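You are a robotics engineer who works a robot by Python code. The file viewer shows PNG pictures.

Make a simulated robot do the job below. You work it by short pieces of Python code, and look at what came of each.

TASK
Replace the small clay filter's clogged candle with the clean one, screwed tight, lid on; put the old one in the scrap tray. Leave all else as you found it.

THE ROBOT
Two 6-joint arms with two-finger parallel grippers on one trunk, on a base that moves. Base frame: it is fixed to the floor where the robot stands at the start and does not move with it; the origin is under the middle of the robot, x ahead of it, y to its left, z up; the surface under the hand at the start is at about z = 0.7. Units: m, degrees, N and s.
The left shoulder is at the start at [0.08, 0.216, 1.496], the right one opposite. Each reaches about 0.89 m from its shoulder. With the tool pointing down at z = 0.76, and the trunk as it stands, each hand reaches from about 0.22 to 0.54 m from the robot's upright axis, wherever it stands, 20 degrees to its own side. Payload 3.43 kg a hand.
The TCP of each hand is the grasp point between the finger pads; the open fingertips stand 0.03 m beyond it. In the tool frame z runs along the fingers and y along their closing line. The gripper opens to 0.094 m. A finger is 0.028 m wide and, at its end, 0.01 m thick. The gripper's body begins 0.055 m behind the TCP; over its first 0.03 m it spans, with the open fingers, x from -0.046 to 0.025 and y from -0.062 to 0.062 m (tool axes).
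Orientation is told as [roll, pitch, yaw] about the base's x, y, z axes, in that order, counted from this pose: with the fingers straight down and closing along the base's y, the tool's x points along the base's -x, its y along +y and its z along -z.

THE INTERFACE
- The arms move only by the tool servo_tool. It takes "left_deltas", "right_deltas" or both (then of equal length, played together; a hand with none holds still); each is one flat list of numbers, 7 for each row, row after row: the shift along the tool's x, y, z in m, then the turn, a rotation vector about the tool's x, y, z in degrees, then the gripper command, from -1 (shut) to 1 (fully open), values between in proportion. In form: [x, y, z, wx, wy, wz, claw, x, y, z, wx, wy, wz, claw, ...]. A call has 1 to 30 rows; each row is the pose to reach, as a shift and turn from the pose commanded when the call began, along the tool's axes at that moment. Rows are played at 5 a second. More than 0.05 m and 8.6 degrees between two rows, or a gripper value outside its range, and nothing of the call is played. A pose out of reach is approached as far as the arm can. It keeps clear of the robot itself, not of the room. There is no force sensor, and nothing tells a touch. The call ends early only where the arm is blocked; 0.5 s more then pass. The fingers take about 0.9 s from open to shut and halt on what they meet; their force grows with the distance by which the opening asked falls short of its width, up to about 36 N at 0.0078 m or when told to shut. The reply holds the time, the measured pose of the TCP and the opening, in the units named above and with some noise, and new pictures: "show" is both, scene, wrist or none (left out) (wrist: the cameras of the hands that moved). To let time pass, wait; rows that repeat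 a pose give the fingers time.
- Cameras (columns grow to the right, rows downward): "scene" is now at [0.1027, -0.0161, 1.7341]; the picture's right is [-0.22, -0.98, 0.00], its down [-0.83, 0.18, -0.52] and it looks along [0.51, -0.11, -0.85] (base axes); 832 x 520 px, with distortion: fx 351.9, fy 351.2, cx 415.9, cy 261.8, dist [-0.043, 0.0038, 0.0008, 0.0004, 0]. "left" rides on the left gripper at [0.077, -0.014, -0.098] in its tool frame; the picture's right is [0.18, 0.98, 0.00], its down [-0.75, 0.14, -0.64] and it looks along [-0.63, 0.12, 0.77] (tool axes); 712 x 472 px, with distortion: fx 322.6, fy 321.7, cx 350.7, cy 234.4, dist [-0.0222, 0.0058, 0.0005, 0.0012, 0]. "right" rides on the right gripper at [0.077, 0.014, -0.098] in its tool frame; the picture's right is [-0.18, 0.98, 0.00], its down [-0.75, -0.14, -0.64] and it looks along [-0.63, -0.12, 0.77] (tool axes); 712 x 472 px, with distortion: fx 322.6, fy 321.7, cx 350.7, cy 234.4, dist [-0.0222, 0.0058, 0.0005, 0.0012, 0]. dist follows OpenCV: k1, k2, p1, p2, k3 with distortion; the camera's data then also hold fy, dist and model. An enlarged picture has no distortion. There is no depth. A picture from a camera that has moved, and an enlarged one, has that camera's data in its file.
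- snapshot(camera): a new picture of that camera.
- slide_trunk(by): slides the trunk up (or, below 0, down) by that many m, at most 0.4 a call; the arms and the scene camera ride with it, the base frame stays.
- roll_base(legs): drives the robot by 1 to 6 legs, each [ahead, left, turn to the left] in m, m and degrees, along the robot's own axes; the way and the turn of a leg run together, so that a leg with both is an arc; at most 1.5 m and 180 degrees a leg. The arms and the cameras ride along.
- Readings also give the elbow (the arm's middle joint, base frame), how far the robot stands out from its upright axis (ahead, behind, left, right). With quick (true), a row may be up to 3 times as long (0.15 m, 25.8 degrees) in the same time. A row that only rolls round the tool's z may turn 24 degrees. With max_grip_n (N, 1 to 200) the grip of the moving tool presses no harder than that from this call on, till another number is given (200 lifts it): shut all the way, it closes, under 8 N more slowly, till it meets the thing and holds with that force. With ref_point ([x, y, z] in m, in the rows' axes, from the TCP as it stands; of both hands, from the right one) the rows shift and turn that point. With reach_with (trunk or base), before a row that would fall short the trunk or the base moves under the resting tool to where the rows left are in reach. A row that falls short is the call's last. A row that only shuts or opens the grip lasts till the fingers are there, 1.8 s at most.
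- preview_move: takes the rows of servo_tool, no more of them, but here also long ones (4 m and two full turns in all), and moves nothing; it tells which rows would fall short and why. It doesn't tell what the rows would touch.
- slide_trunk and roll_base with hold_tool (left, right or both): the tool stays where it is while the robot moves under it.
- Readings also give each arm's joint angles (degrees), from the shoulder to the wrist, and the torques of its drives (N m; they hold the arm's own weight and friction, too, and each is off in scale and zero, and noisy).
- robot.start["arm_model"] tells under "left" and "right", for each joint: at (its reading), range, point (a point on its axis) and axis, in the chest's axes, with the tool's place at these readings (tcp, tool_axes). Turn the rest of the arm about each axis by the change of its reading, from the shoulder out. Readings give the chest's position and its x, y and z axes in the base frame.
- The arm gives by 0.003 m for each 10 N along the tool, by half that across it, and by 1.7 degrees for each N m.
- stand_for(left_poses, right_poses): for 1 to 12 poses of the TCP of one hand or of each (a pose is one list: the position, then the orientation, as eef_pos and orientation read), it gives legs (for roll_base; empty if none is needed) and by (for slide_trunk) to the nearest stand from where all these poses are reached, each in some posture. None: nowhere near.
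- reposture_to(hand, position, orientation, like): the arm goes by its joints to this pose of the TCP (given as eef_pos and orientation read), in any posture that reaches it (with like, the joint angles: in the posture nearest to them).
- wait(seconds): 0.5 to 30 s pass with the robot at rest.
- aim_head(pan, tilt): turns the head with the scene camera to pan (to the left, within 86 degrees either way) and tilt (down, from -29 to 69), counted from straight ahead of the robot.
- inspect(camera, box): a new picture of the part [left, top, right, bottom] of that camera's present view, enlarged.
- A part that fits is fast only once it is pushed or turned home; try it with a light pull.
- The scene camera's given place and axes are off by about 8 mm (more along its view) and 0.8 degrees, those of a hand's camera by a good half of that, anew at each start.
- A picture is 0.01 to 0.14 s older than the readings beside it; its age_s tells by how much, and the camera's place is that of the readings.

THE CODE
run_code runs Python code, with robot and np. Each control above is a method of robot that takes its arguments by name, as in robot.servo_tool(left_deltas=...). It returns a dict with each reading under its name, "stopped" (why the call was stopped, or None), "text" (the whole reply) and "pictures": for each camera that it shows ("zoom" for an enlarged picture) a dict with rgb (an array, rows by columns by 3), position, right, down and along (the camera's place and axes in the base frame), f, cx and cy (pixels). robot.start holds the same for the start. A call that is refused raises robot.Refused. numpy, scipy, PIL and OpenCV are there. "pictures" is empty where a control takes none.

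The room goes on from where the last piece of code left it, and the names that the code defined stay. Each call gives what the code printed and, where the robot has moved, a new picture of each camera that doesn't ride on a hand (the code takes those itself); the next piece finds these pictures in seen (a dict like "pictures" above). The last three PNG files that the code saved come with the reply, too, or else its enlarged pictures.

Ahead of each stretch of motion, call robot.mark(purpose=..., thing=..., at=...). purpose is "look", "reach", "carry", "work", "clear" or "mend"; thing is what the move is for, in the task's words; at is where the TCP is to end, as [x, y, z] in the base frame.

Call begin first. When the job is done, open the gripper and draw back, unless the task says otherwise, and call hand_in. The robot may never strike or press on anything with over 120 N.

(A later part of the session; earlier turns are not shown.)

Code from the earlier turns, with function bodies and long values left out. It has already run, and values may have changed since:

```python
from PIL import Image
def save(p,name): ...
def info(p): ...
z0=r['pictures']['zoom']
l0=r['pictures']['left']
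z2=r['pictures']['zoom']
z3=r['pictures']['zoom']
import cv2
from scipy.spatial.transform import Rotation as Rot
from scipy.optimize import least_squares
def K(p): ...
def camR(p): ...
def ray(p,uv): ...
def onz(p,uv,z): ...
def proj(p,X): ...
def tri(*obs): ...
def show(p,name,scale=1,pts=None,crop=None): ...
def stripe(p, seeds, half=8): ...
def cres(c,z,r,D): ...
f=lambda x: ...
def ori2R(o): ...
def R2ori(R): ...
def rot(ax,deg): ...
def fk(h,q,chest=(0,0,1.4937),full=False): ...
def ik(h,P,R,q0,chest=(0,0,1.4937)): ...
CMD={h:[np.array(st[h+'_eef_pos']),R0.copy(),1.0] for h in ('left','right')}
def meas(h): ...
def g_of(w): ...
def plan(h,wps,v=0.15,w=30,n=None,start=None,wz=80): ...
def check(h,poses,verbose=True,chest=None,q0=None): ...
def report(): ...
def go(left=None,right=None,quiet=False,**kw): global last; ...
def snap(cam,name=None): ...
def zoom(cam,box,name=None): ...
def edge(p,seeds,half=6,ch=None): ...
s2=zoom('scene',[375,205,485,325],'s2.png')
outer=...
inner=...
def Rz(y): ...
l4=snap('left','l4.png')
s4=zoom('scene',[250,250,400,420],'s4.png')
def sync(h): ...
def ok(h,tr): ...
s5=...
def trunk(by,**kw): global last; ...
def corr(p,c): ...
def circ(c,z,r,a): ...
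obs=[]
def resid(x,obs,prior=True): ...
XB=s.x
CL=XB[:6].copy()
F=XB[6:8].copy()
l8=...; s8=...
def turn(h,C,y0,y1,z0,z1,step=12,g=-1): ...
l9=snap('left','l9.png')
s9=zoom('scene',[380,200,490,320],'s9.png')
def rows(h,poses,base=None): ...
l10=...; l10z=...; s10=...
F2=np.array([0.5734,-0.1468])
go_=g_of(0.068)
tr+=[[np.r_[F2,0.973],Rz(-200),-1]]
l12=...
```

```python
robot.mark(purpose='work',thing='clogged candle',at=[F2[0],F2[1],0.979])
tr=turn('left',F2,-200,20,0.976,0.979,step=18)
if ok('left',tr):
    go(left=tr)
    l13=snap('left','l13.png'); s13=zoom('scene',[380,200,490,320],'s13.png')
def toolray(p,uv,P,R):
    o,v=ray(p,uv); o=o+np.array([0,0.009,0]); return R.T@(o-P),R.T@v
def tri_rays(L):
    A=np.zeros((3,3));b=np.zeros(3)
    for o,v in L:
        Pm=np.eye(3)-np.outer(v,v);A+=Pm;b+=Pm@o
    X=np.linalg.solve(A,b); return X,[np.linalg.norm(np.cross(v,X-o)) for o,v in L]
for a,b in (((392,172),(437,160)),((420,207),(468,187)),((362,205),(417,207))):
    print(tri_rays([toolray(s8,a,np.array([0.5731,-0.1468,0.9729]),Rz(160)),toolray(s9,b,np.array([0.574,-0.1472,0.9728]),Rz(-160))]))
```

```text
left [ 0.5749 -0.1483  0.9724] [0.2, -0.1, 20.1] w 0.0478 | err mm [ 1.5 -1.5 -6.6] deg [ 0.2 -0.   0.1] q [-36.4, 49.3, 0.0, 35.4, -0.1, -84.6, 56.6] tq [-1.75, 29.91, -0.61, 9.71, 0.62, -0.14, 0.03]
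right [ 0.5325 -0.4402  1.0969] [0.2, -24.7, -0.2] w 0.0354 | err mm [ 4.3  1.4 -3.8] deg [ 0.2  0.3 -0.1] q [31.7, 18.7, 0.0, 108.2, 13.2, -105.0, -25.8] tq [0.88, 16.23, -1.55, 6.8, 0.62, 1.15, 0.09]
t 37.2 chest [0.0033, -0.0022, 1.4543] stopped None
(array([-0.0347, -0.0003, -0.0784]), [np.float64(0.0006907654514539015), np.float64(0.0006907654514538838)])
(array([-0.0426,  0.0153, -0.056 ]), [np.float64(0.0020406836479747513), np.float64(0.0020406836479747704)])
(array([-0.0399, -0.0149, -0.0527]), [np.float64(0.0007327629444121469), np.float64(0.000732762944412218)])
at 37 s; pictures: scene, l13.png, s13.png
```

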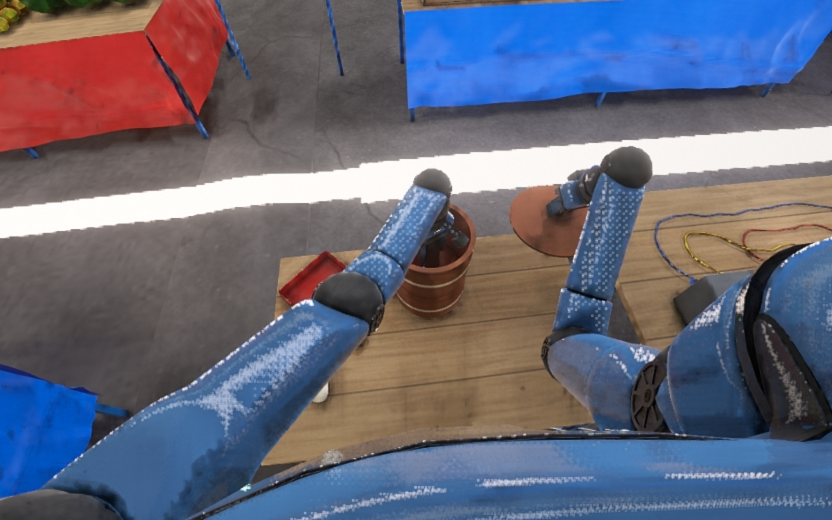

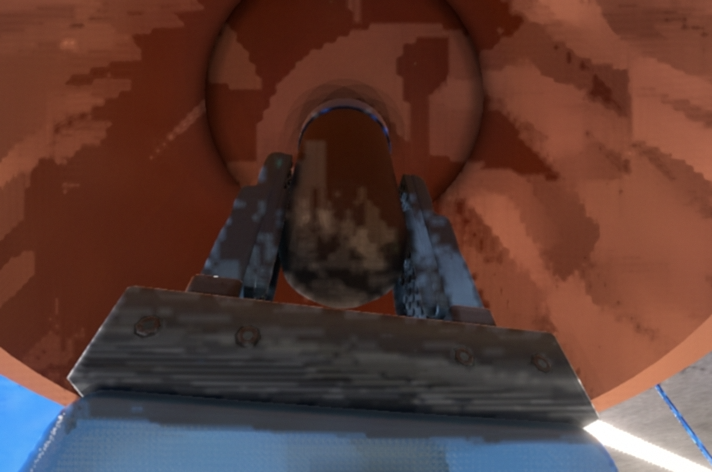

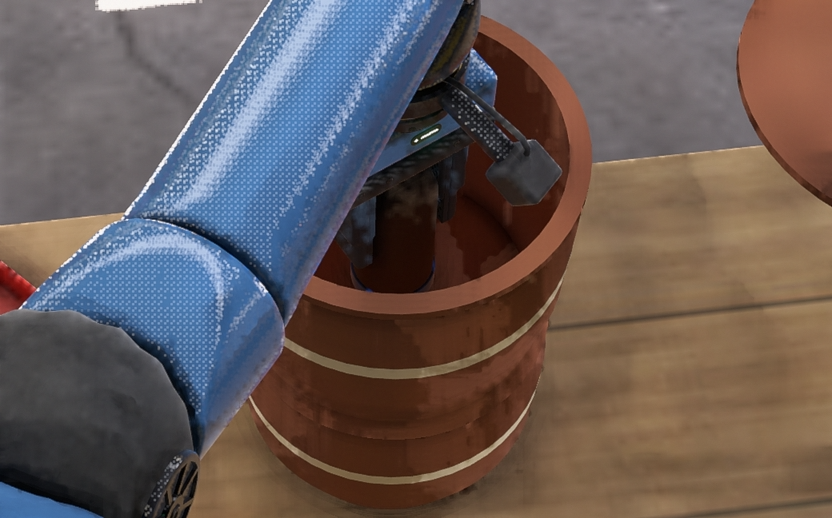

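```python
F2=np.array([0.5738,-0.1472])
tr=turn('left',F2,20,130,0.978,0.978,step=18)
if ok('left',tr):
    go(left=tr)
    l14=snap('left','l14.png'); l14z=zoom('left',[280,70,410,170],'l14z.png')
```

```text
left [ 0.5749 -0.148   0.9729] [0.1, -0.1, 130.5] w 0.0478 | err mm [ 1.1 -0.8 -5.1] deg [0.  0.1 0.5] q [-36.3, 49.3, 0.0, 35.3, 0.0, -84.6, 166.7] tq [-2.38, 28.28, -0.31, 9.26, 0.59, 0.04, 0.07]
right [ 0.5323 -0.4402  1.097 ] [0.2, -24.7, -0.2] w 0.0354 | err mm [ 4.1  1.4 -3.7] deg [ 0.2  0.3 -0.1] q [31.7, 18.6, 0.0, 108.2, 13.2, -105.0, -25.8] tq [0.81, 16.35, -1.56, 6.86, 0.61, 1.19, 0.09]
t 39.2 chest [0.003, -0.0021, 1.4543] stopped None
at 39 s; pictures: scene, l14.png, l14z.png
```

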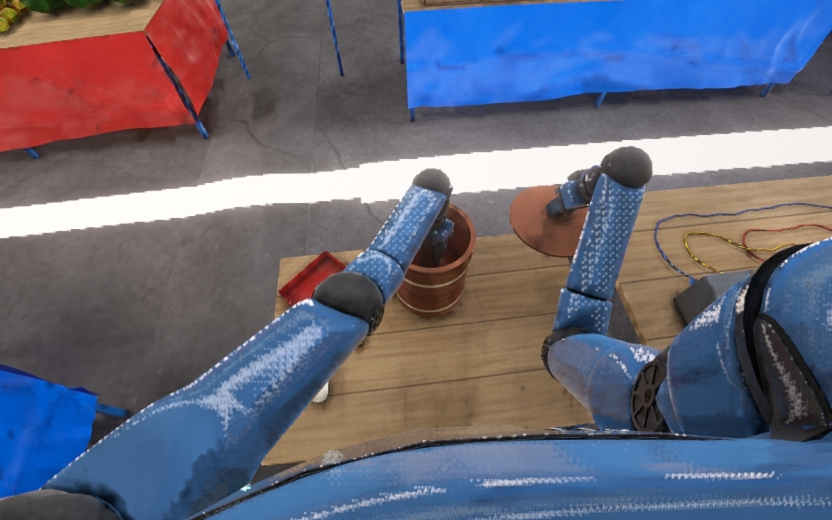

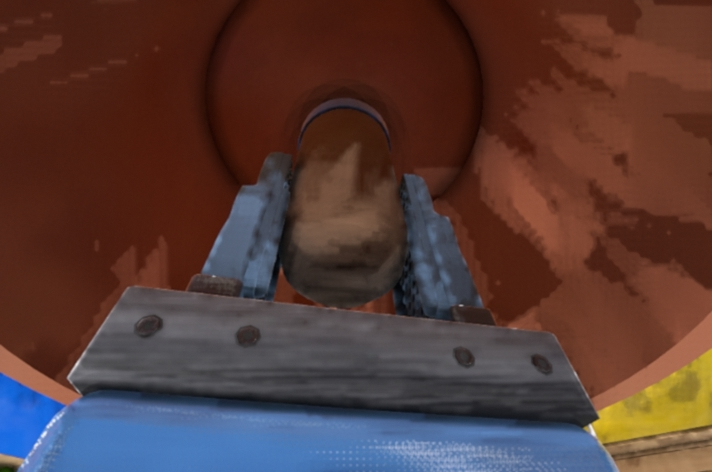

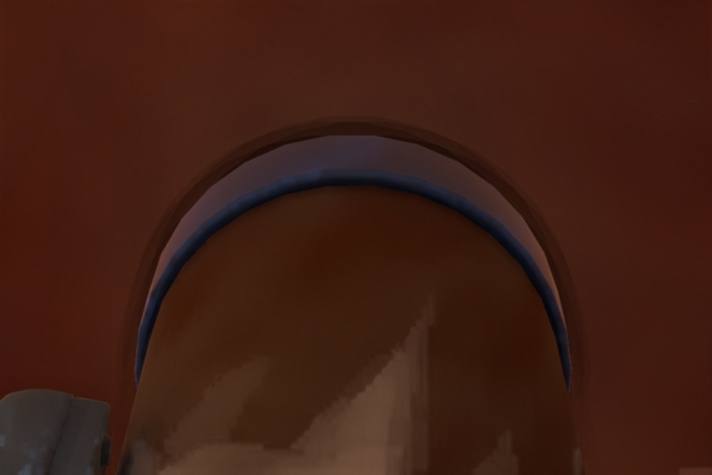

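```python
s14=zoom('scene',[380,200,490,320],'s14.png')
def crop(p,b,s): 
    return cv2.resize(np.asarray(p['rgb']).astype(np.uint8)[b[1]:b[3],b[0]:b[2]],None,fx=s,fy=s,interpolation=cv2.INTER_CUBIC)
def gam(a,g=0.55): return (255*(a/255.)**g).astype(np.uint8)
b=(335,235,455,315)
Image.fromarray(gam(np.vstack([np.hstack([crop(s8,b,5),crop(s10,b,5)]),np.hstack([crop(s13,b,5),crop(s14,b,5)])]))).save('c1.png')
b=(240,260,600,515)
Image.fromarray(gam(np.vstack([np.hstack([crop(s8,b,2),crop(s10,b,2)]),np.hstack([crop(s13,b,2),crop(s14,b,2)])]),.7)).save('c2.png')
```

```text
at 39 s; pictures: s14.png, c1.png, c2.png
```

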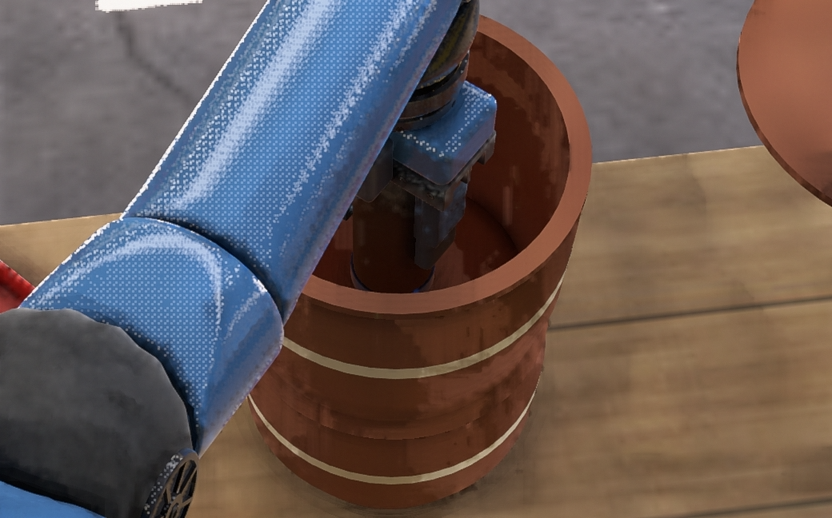

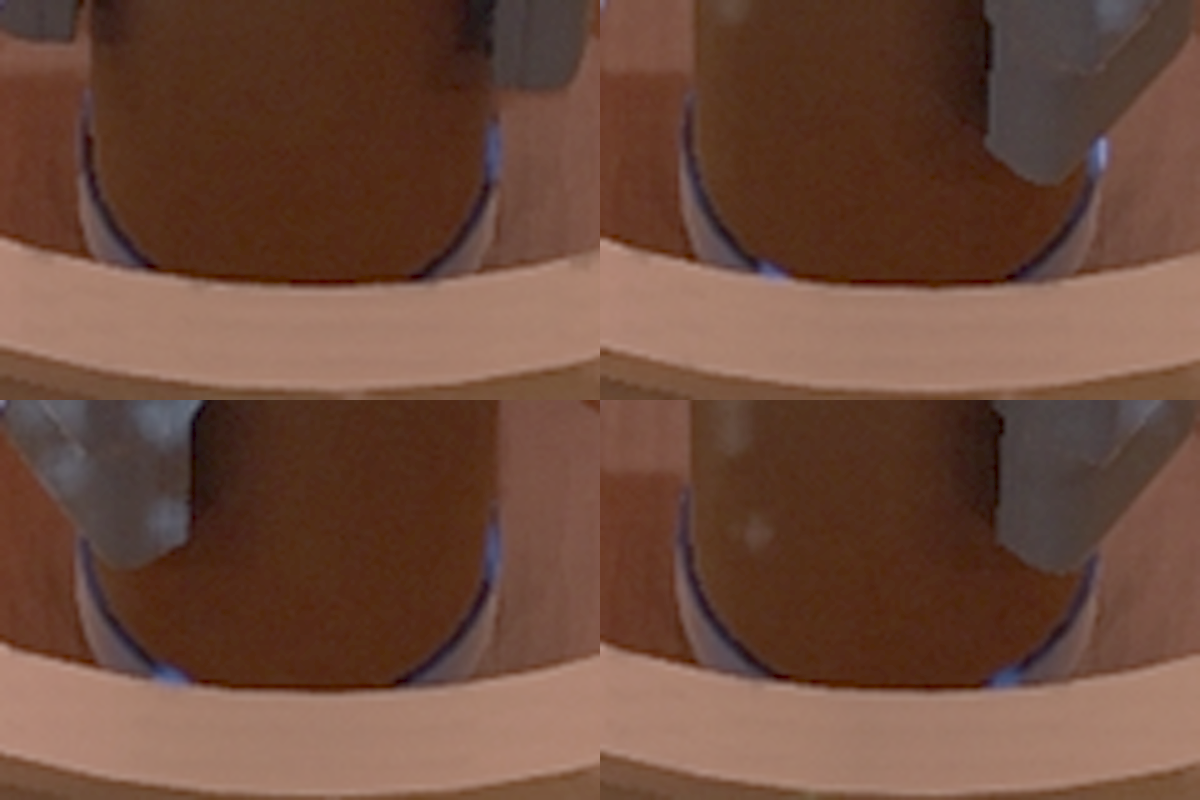

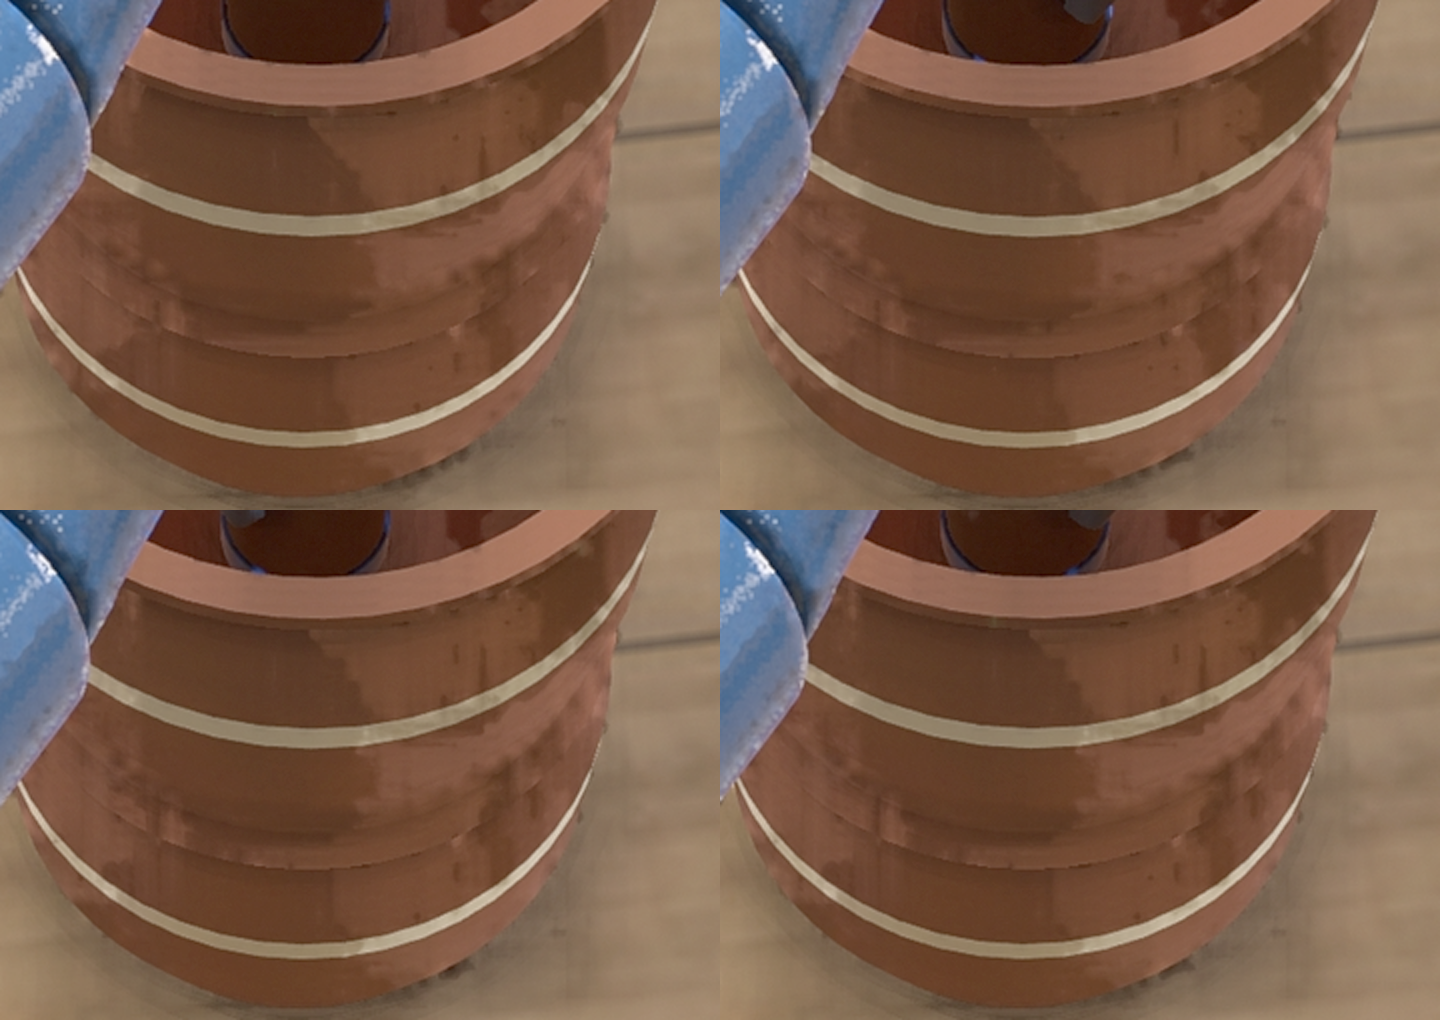

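```python
robot.mark(purpose='work',thing='clogged candle',at=[F2[0],F2[1],0.977])
tr=[[np.r_[F2,0.974],Rz(130),-1],[np.r_[F2,0.974],Rz(130),go_]]+turn('left',F2,130,-200,0.974,0.974,step=22,g=go_)
tr+=[[np.r_[F2,0.974],Rz(-200),-1]]
if ok('left',tr):
    go(left=tr)
    tr=turn('left',F2,-200,-40,0.976,0.979,step=18)
    go(left=tr)
    l15=snap('left','l15.png')
```

```text
left [ 0.5753 -0.1483  0.9723] [-0.1, -0.2, 160.4] w 0.0484 | err mm [ 1.5 -1.1 -1.7] deg [0.2 0.2 0.4] q [-36.3, 50.2, 0.0, 33.4, -0.1, -83.8, -163.3] tq [-1.71, 23.17, -0.64, 6.62, 0.8, 0.29, 0.02]
right [ 0.5293 -0.441   1.0979] [0.1, -24.8, -0.1] w 0.0354 | err mm [ 1.1  0.6 -2.8] deg [ 0.1  0.2 -0.1] q [31.7, 18.6, 0.0, 108.2, 13.2, -105.0, -25.8] tq [1.02, 16.3, -1.57, 6.86, 0.62, 1.16, 0.1]
t 44.8 chest [0.001, -0.0009, 1.4542] stopped None
Traceback (most recent call last):
  File "code27", line 8, in <module>
    go(left=tr)
    ~~^^^^^^^^^
  File "code7", line 56, in go
    r=robot.servo_tool(**{h+'_deltas':rows(h,p[a:b]) for h,p in D.items()},**kw)
Refused: row 1 steps farther than a row can; nothing moved
at 45 s; pictures: scene
```

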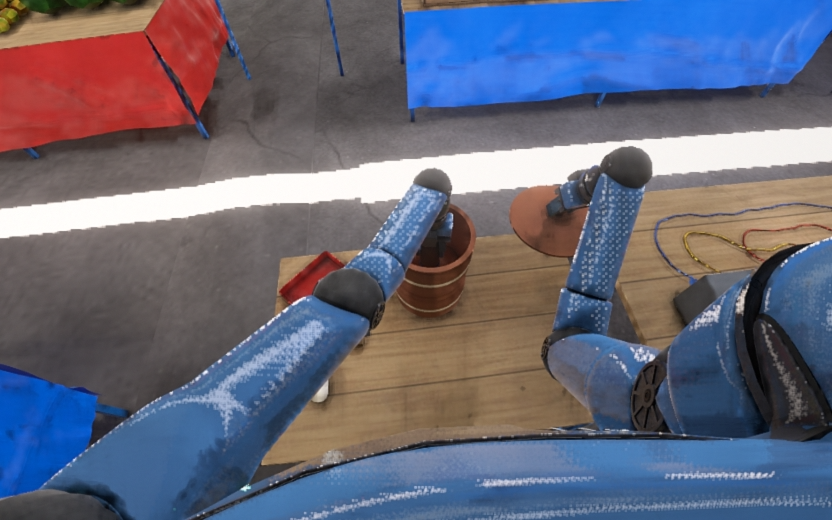

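```python
tr=turn('left',F2,-200,-40,0.974,0.979,step=18)
go(left=tr)
l15=snap('left','l15.png')
```

```text
left [ 0.5743 -0.1465  0.9744] [-0.1, -0.3, -40.1] w 0.0484 | err mm [ 0.5  0.7 -4.6] deg [-0.3 -0.2 -0.1] q [-36.3, 48.9, 0.0, 36.1, 0.1, -84.8, -3.8] tq [-2.38, 28.99, -0.8, 9.28, 0.64, 0.34, 0.03]
right [ 0.5298 -0.441   1.0978] [0.1, -24.6, -0.1] w 0.0354 | err mm [ 1.6  0.6 -2.9] deg [ 0.1  0.4 -0.1] q [31.7, 18.7, 0.0, 108.2, 13.2, -105.0, -25.7] tq [1.01, 16.13, -1.63, 6.89, 0.6, 1.16, 0.11]
t 47.2 chest [0.0018, -0.0012, 1.4547] stopped None
at 47 s; pictures: scene, l15.png
```

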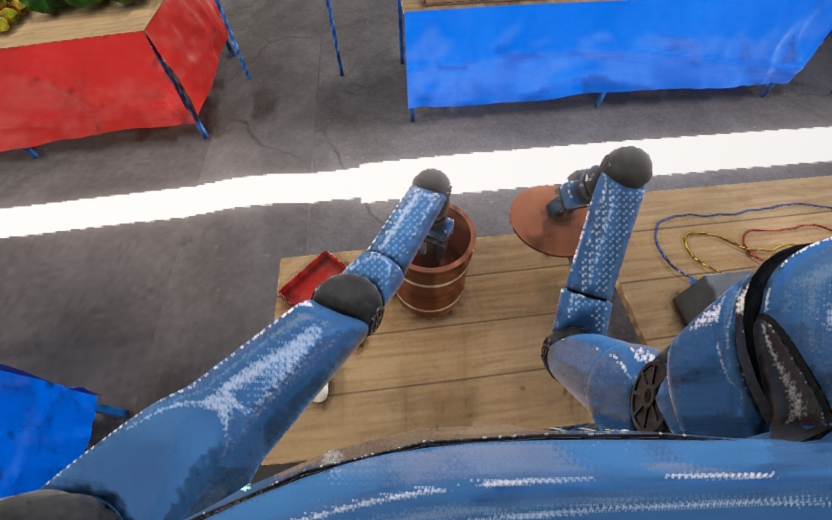

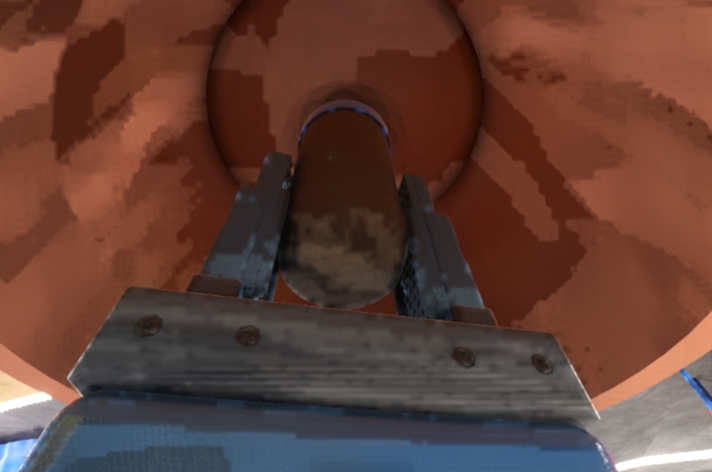

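```python
tr=turn('left',F2,-40,130,0.979,0.9795,step=18)
go(left=tr)
l16=snap('left','l16.png'); l16z=zoom('left',[280,70,410,170],'l16z.png')
```

```text
left [ 0.5749 -0.1478  0.975 ] [0.0, -0.1, 130.1] w 0.0484 | err mm [ 1.1 -0.6 -4.5] deg [0.1 0.1 0.1] q [-36.4, 49.4, 0.0, 35.3, -0.2, -84.7, 166.5] tq [-1.95, 29.07, -0.5, 9.16, 0.79, 0.12, 0.09]
right [ 0.5318 -0.4413  1.0964] [0.1, -24.6, -0.1] w 0.0354 | err mm [ 3.6  0.3 -4.3] deg [ 0.1  0.4 -0.1] q [31.7, 18.7, 0.0, 108.2, 13.2, -105.0, -25.8] tq [0.84, 16.14, -1.56, 6.96, 0.63, 1.13, 0.1]
t 49.7 chest [0.0023, -0.0017, 1.4547] stopped None
at 50 s; pictures: scene, l16.png, l16z.png
```

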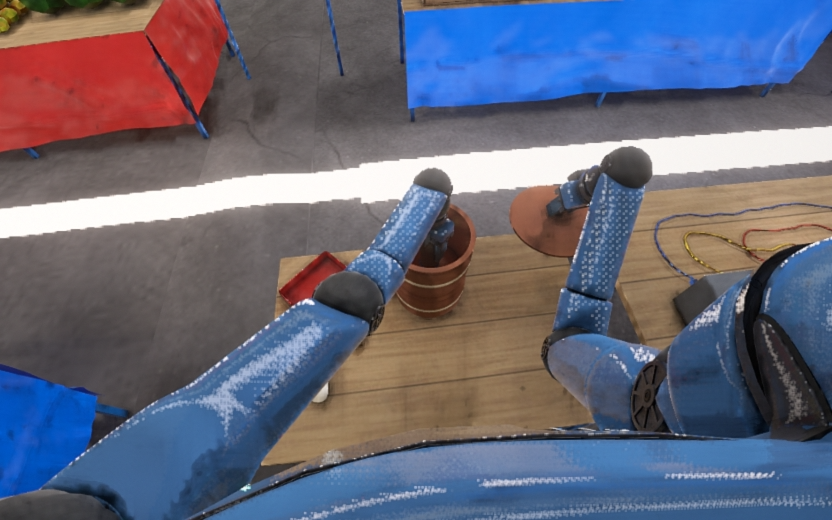

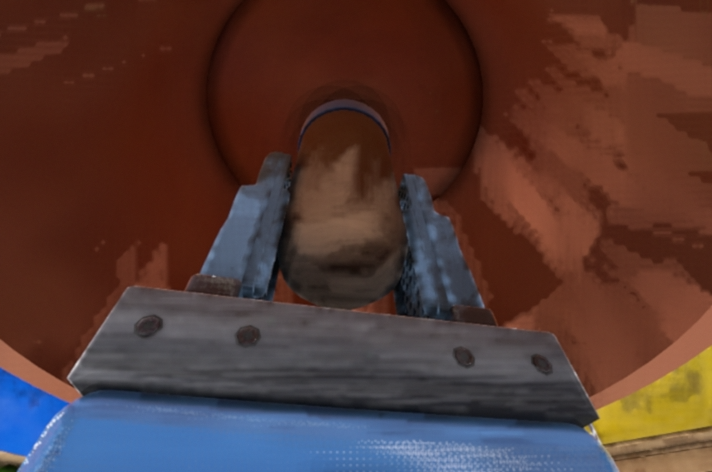

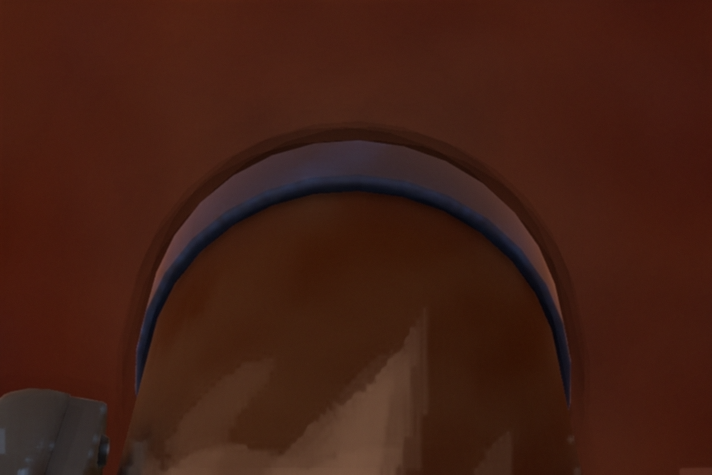

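```python
def collar_pts(p,z0):
    # blue ring: follow predicted circle, take the peak of blue
    from scipy.ndimage import map_coordinates,gaussian_filter1d
    p2=corr(p,CL); im=np.asarray(p['rgb']).astype(float); g=im[:,:,2]-im[:,:,0]
    az=np.degrees(np.arctan2(*(np.array(p2['position'])[:2]-F2)[::-1]))
    out=[]
    for a in np.arange(-70,71,7):
        rs=np.linspace(0.020,0.030,101)
        X=np.c_[F2[0]+rs*np.cos(np.radians(az+a)),F2[1]+rs*np.sin(np.radians(az+a)),np.full(101,z0)]
        uv=proj(p2,X); v=gaussian_filter1d(map_coordinates(g,[uv[:,1],uv[:,0]],order=1,mode='nearest'),2)
        w=np.clip(v-(v.max()*0.7+v.min()*0.3),0,None); out.append((uv*w[:,None]).sum(0)/w.sum())
    return np.array(out)
def floor_pts(p):
    from scipy.ndimage import map_coordinates,gaussian_filter1d
    p2=corr(p,CL); g=np.asarray(p['rgb']).astype(float)[:,:,0]; out=[]
    az=np.degrees(np.arctan2(*(np.array(p2['position'])[:2]-F2)[::-1]))
    for a in list(range(60,135,5))+list(range(-130,-55,5)):
        rs=np.linspace(0.078,0.092,71)
        X=np.c_[F2[0]+rs*np.cos(np.radians(az+a)),F2[1]+rs*np.sin(np.radians(az+a)),np.full(71,.877)]
        uv=proj(p2,X)
        if uv[:,1].min()<1 or uv[:,1].max()>165: continue
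        v=gaussian_filter1d(map_coordinates(g,[uv[:,1],uv[:,0]],order=1,mode='nearest'),2); out.append(uv[np.argmin(v)])
    return np.array(out)
for nm,pz,p in (('10',l10z,l10),('14',l14z,l14),('16',l16z,l16),('8',l8,l8),('12',l12,l12)):
    cp=collar_pts(pz,0.904); fp=floor_pts(p)
    sf=least_squares(lambda x:cres(x[:2],x[2],0.0846,{'a':(corr(p,CL),fp)}),[*F2,.877],loss='soft_l1',f_scale=.0005).x
    sc=least_squares(lambda x:cres(x[:2],x[2],0.0247,{'a':(corr(pz,CL),cp)}),[*F2,.903]).x
    sc2=least_squares(lambda x:cres(F2,x[0],0.0247,{'a':(corr(pz,CL),cp)}),[.903]).x
    print(nm,'floor',sf,'collar',sc,sc2)
s16=zoom('scene',[380,200,490,320])
b=(335,235,455,315)
Image.fromarray(gam(np.vstack([np.hstack([crop(s8,b,5),crop(s10,b,5)]),np.hstack([crop(s14,b,5),crop(s16,b,5)])]))).save('c1.png')
```

```text
10 floor [ 0.5737 -0.1455  0.8733] collar [ 0.5743 -0.1468  0.9062] [0.906]
14 floor [ 0.5737 -0.1452  0.8745] collar [ 0.5742 -0.1464  0.9079] [0.9087]
16 floor [ 0.5738 -0.1451  0.873 ] collar [ 0.5744 -0.1464  0.9079] [0.9083]
8 floor [ 0.5721 -0.1469  0.8734] collar [ 0.5732 -0.1474  0.9017] [0.9036]
12 floor [ 0.5733 -0.1466  0.8737] collar [ 0.5744 -0.1472  0.9035] [0.9015]
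at 50 s; pictures: c1.png
```

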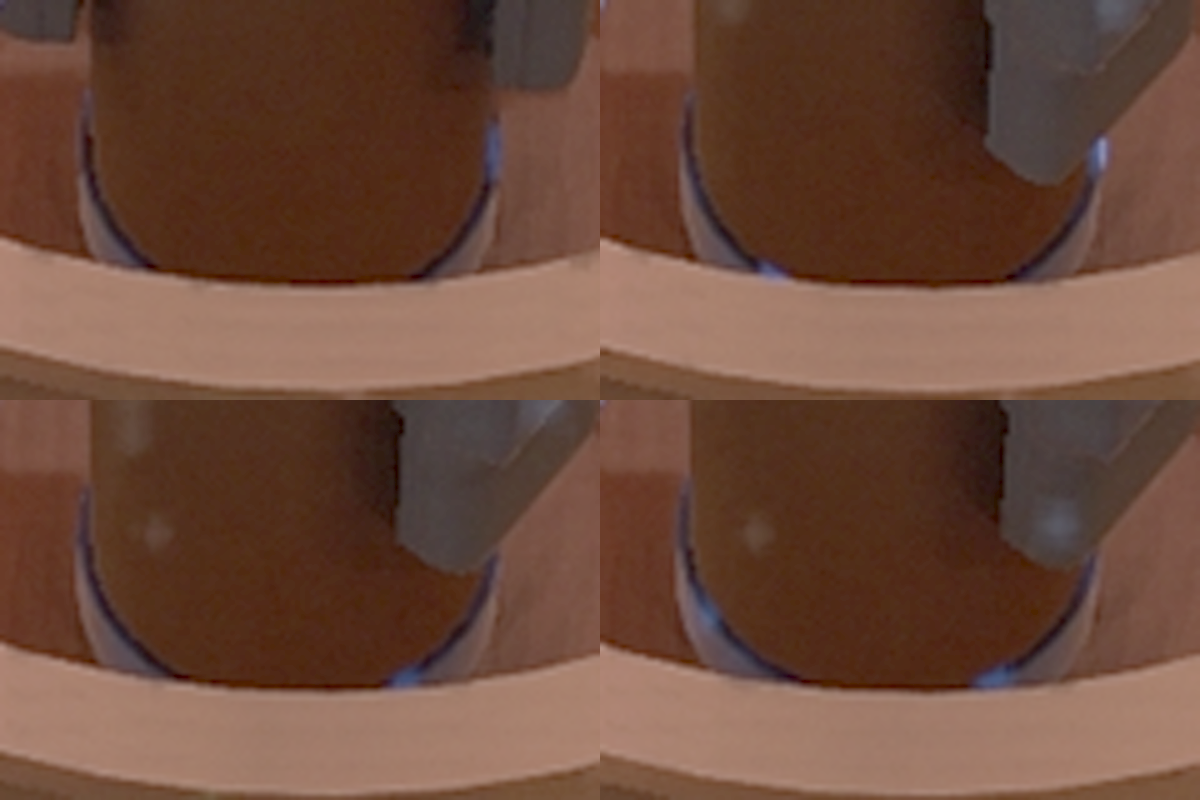

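```python
F2=np.array([0.5740,-0.1470])
robot.mark(purpose='work',thing='clogged candle',at=[F2[0],F2[1],0.981])
tr=[[np.r_[F2,0.976],Rz(130),-1],[np.r_[F2,0.976],Rz(130),go_]]+turn('left',F2,130,-200,0.976,0.976,step=22,g=go_)
tr+=[[np.r_[F2,0.976],Rz(-200),-1]]
if ok('left',tr):
    go(left=tr)
    tr=turn('left',F2,-200,-40,0.976,0.980,step=18)[:-1]+turn('left',F2,-49,130,0.980,0.981,step=18)[1:]
    yw=np.r_[-191,np.linspace(-173,121,17),130]; zz=np.interp(yw,[-200,-100,130],[0.976,0.9795,0.981])
    tr=[[np.r_[F2,z],Rz(y),-1] for y,z in zip(yw,zz)]
    go(left=tr)
    l17=snap('left','l17.png'); l17z=zoom('left',[280,70,410,170],'l17z.png')
```

```text
left [ 0.5749 -0.1476  0.9755] [-0.2, -0.2, 160.1] w 0.0476 | err mm [ 0.9 -0.6 -0.5] deg [0.3 0.1 0.1] q [-36.3, 49.9, 0.0, 34.2, -0.2, -84.3, -163.5] tq [-2.24, 22.88, -0.31, 6.7, 0.74, 0.17, -0.03]
right [ 0.5302 -0.4398  1.0983] [0.1, -24.9, -0.1] w 0.0354 | err mm [ 2.   1.8 -2.4] deg [ 0.1  0.1 -0.1] q [31.7, 18.7, 0.0, 108.2, 13.2, -105.0, -25.7] tq [0.77, 16.23, -1.74, 6.95, 0.6, 1.16, 0.1]
t 55.2 chest [0.0017, -0.0002, 1.4556] stopped None
left [ 0.5759 -0.1492  0.9811] [0.0, -0.2, 130.0] w 0.0476 | err mm [ 1.9 -2.2  0.1] deg [ 0.2  0.1 -0. ] q [-36.4, 49.5, 0.0, 36.0, -0.1, -85.6, 166.4] tq [-1.0, 24.29, -0.5, 6.99, 0.15, 0.19, -0.05]
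right [ 0.529  -0.4415  1.0979] [0.1, -24.7, -0.1] w 0.0354 | err mm [ 0.8  0.1 -2.8] deg [ 0.1  0.3 -0.1] q [31.7, 18.7, 0.0, 108.2, 13.2, -105.0, -25.7] tq [1.04, 16.27, -1.64, 7.01, 0.65, 1.16, 0.09]
t 59.5 chest [0.0018, -0.0012, 1.4538] stopped None
at 59 s; pictures: scene, l17.png, l17z.png
```

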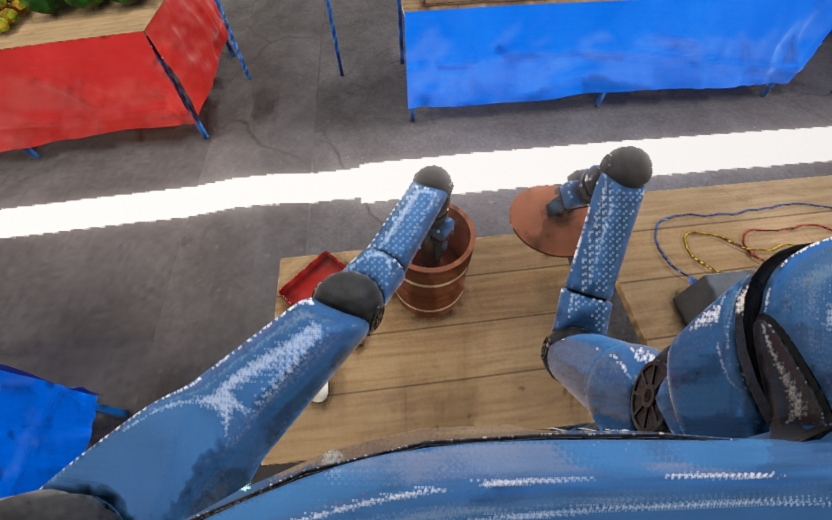

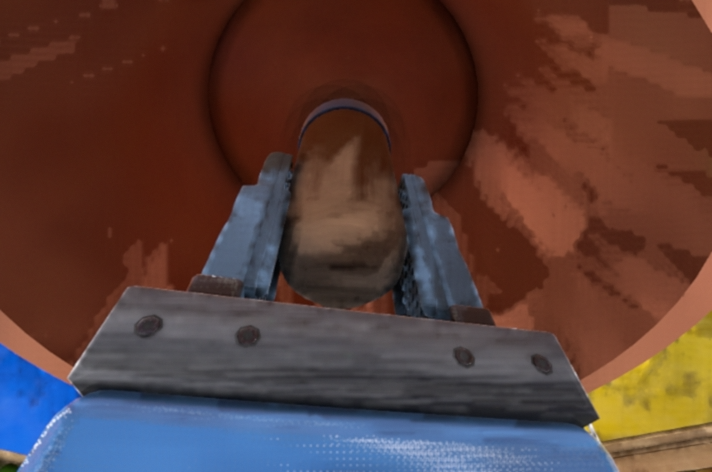

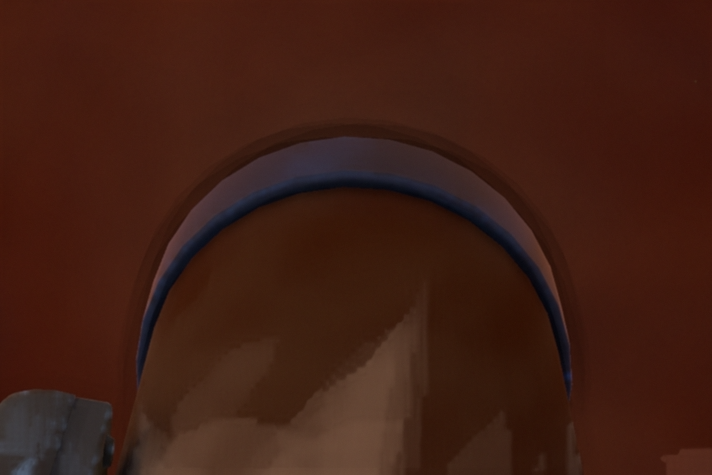

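```python
robot.mark(purpose='carry',thing='clogged candle',at=[F2[0],F2[1],1.145])
tr=plan('left',[(np.r_[F2+[-0.0005,0.001],1.0],Rz(130),-1),(np.r_[F2+[-0.0005,0.001],1.145],Rz(130),-1)],v=0.09)
check('left',tr)
if ok('left',tr):
    go(left=tr)
    l18=snap('left','l18.png'); l18z=zoom('left',[285,0,415,130],'l18z.png'); s18=zoom('scene',[380,170,490,290],'s18.png')
```

```text
left n 12 max err 0.0 qmin [ -36.   47.    0.   39.    0. -114.  166.] qmax [-36.  51.   0.  63.   0. -87. 166.] end [ -36.   51.    0.   63.    0. -114.  166.] max step 3.8
left [ 0.5749 -0.1477  1.143 ] [0.1, -0.1, 129.9] w 0.0476 | err mm [ 1.4 -1.7 -2. ] deg [ 0.   0.1 -0.1] q [-36.3, 51.4, 0.0, 61.8, 0.0, -113.4, 166.2] tq [-0.71, 24.65, -0.72, 7.06, 0.04, 0.12, 0.01]
right [ 0.529  -0.4414  1.0979] [0.1, -24.7, -0.1] w 0.0354 | err mm [ 0.8  0.2 -2.8] deg [ 0.1  0.3 -0.1] q [31.7, 18.7, 0.0, 108.2, 13.2, -105.0, -25.7] tq [1.03, 16.27, -1.65, 6.88, 0.63, 1.15, 0.09]
t 62.3 chest [0.0018, -0.0012, 1.4538] stopped None
at 62 s; pictures: scene, l18.png, l18z.png, s18.png
```

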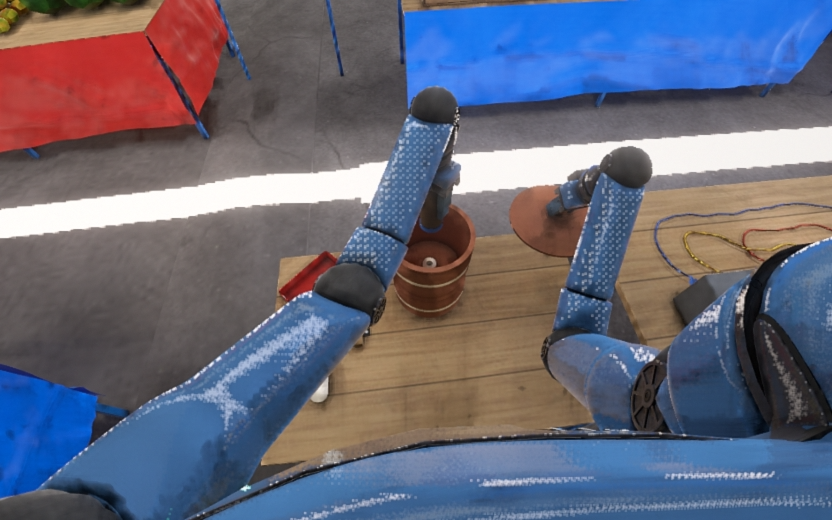

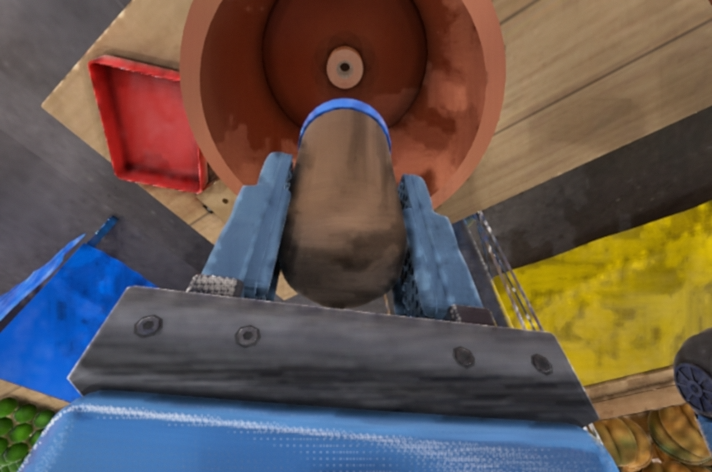

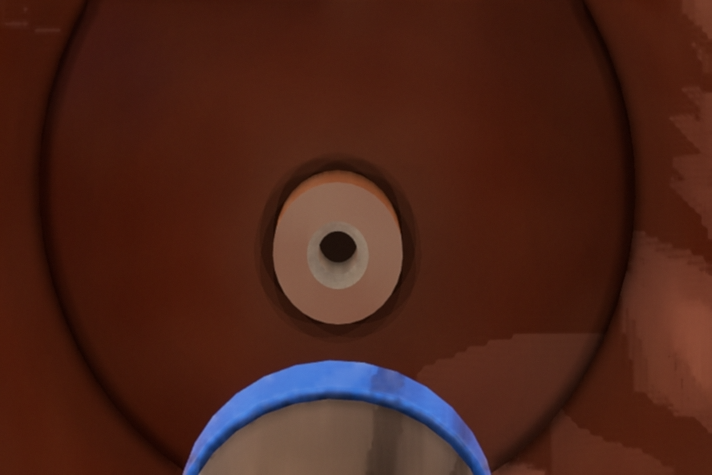

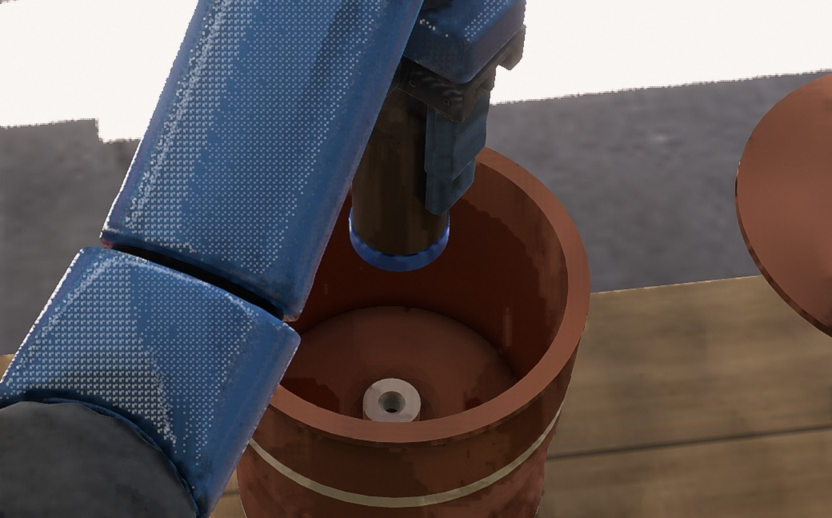

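```python
l18t=zoom('left',[30,30,270,240],'l18t.png'); s18t=zoom('scene',[260,230,380,350],'s18t.png'); s18f=snap('scene')
show(l4,'l4b.png',3,crop=(300,0,540,240))
```

```text
at 62 s; pictures: l18t.png, s18t.png, l4b.png
```

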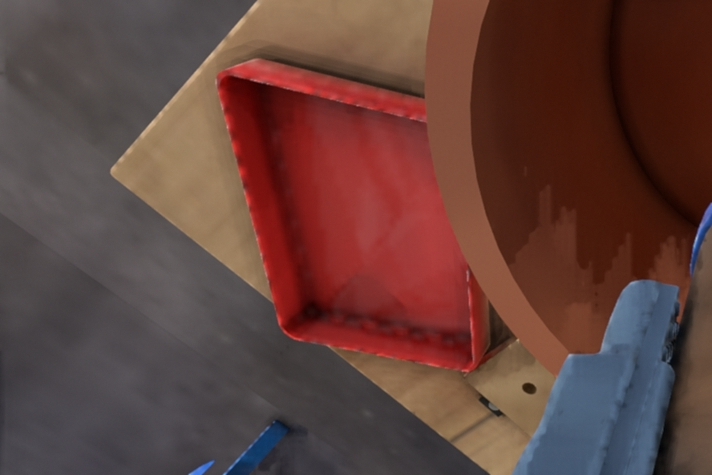

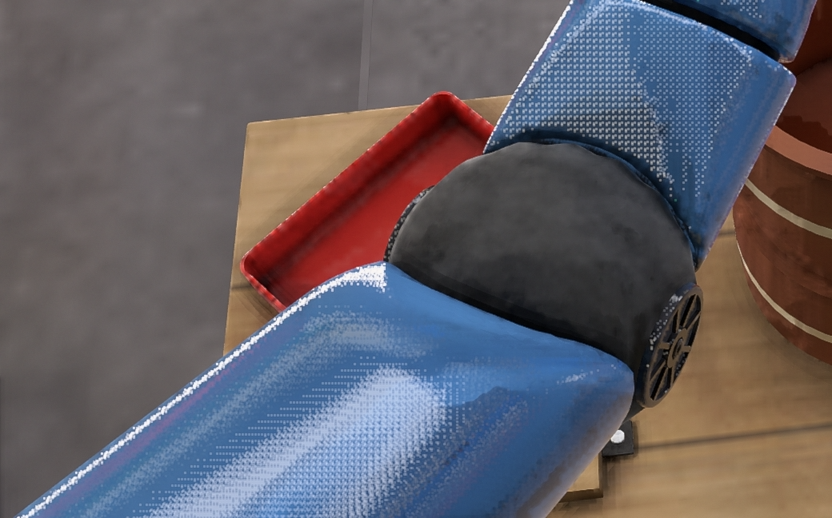

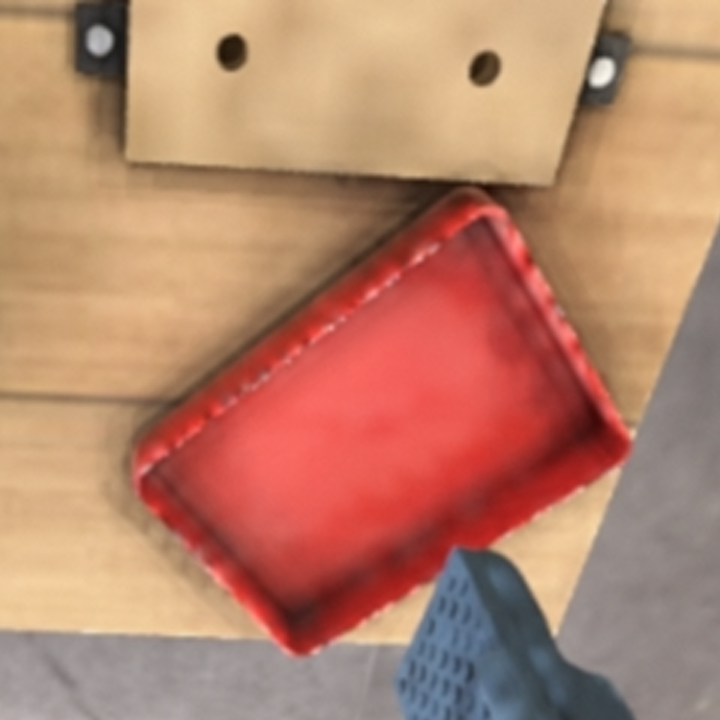

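```python
b4=lambda u,v:((u+.5)/3-.5+300,(v+.5)/3-.5)
PT={'trayA':[('l',l18t,(219,76)),('l',l4,b4(300,654)),('l',z3,(254,449)),('s',s18t,(444,93)),('s',s5,(431,25))],
 'trayB':[('l',l18t,(285,335)),('l',l4,b4(630,442)),('s',s18t,(241,266)),('s',s5,(296,141))],
 'trayC':[('l',l18t,(470,370)),('l',l4,b4(492,207)),('l',z3,(412,212))],
 'trayD':[('l',l4,b4(137,485)),('l',z3,(171,328)),('s',s4,(522,101))],
 'tabFL':[('l',l18t,(111,173)),('l',z3,(401,470)),('s',s18t,(248,123)),('s',s5,(297,45))],
 'hole1':[('l',z3,(278,76)),('l',l4,b4(231,52)),('s',z2,(444.5,124)),('s',s4,(496,261))],
 'hole2':[('l',z3,(425,128)),('l',l4,b4(485,68)),('l',l18t,(529,388)),('s',z2,(291,142))],
 'screw1':[('l',z3,(197,44)),('l',l4,b4(99,40)),('s',z2,(527.5,122)),('s',s18t,(618,436))],
 'screw2':[('l',z3,(490,148)),('l',l4,b4(601,71)),('l',l18t,(490,405))],
 'blkFR':[('l',z3,(202,125)),('l',l4,b4(126,161)),('s',z2,(505,61))],
 'blkFL':[('l',z3,(452,206)),('l',l4,b4(553,184)),('l',l18t,(466,377))],
 'sock':[('l',l18z,(338,256)),('s',s18,(391,402))]}
def bundle(PT,extra=None,x_init=None):
    names=list(PT)
    X0=np.array([tri(*[(p,uv) for c,p,uv in PT[n]])[0] for n in names])
    def f(x):
        cl=x[:6]; cs=x[17:23]; X=x[23:23+3*len(names)].reshape(-1,3)
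        o=[resid(x[:17],obs,prior=False)*0.7,cl[:3]/2.8,cl[3:]/0.28,cs[:3]/np.array([4,4,7]),cs[3:]/0.5]
        for n,Xn in zip(names,X):
            for c,p,uv in PT[n]:
                O,v=ray(corr(p,cl if c=='l' else cs),uv); d=Xn-O
                e=np.cross(v,d); o.append(e/(0.001 if c=='l' else 0.0015))
        o.append((X[names.index('sock')][:2]-x[6:8])/0.0007)
        o.append([(X[names.index('hole1')][2]-X[names.index(k)][2])/0.0005 for k in ('hole2','blkFR','blkFL')])
        o.append([(X[names.index('trayA')][2]-X[names.index(k)][2])/0.001 for k in ('trayB','trayC','trayD')])
        o.append([(X[names.index('screw1')][2]-X[names.index('screw2')][2])/0.001])
        p2=corr(s2,cs)
        o.append(cres(x[6:8],x[8],x[9],{'a':(p2,outer)})/0.001); o.append(cres(x[6:8],x[8],x[10],{'a':(p2,inner)})/0.001)
        if extra: o.append(extra(x,dict(zip(names,X))))
        return np.concatenate([np.ravel(a) for a in o])
    s=least_squares(f,np.r_[XB,np.zeros(6),X0.ravel()] if x_init is None else np.r_[XB,np.zeros(6),X0.ravel(),x_init],loss='soft_l1')
    sd=np.sqrt(np.diag(np.linalg.inv(s.jac.T@s.jac)))
    print('CL',s.x[:6],'sd',sd[:6]);print('pot',s.x[6:17]);print('CS',s.x[17:23],'rms',np.std(s.fun))
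    X=s.x[23:23+3*len(names)].reshape(-1,3)
    for i,n in enumerate(names): print(n,X[i],sd[23+3*i:26+3*i])
    return s.x,dict(zip(names,X))
xb,W=bundle(PT)
CL=xb[:6];CS=xb[17:23]
```

```text
CL [ 1.7613 -1.1864 -1.3039 -0.2514  0.3259  0.4152] sd [0.3758 1.9358 2.2895 0.1223 0.0969 0.1352]
pot [ 0.5728 -0.1472  1.0256  0.1058  0.0936  0.9806  0.0242  0.903   0.0246
  0.8787  0.0843]
CS [ 0.1606  3.4597 -1.9749  0.0764 -0.5847  0.9061] rms 0.74248694560469
trayA [0.7858 0.1468 0.7385] [0.0015 0.0009 0.004 ]
trayB [0.6716 0.301  0.7383] [0.0017 0.0016 0.0041]
trayC [0.5592 0.2164 0.7388] [0.001  0.0012 0.0041]
trayD [0.6746 0.0627 0.7384] [0.0016 0.0009 0.0041]
tabFL [0.8236 0.3071 0.6955] [0.0021 0.0018 0.0046]
hole1 [0.5011 0.1122 0.7184] [0.0009 0.0008 0.0042]
hole2 [0.5121 0.2118 0.7184] [0.0009 0.0012 0.0042]
screw1 [0.4954 0.0604 0.7049] [0.0011 0.0007 0.0048]
screw2 [0.5192 0.2644 0.7049] [0.0011 0.0019 0.0048]
blkFR [0.5363 0.0684 0.7184] [0.001  0.0009 0.0042]
blkFL [0.5552 0.247  0.7184] [0.0011 0.0015 0.0042]
sock [ 0.5726 -0.1473  0.8923] [0.0006 0.0006 0.004 ]
at 62 s; pictures: none, as the robot has not moved
```

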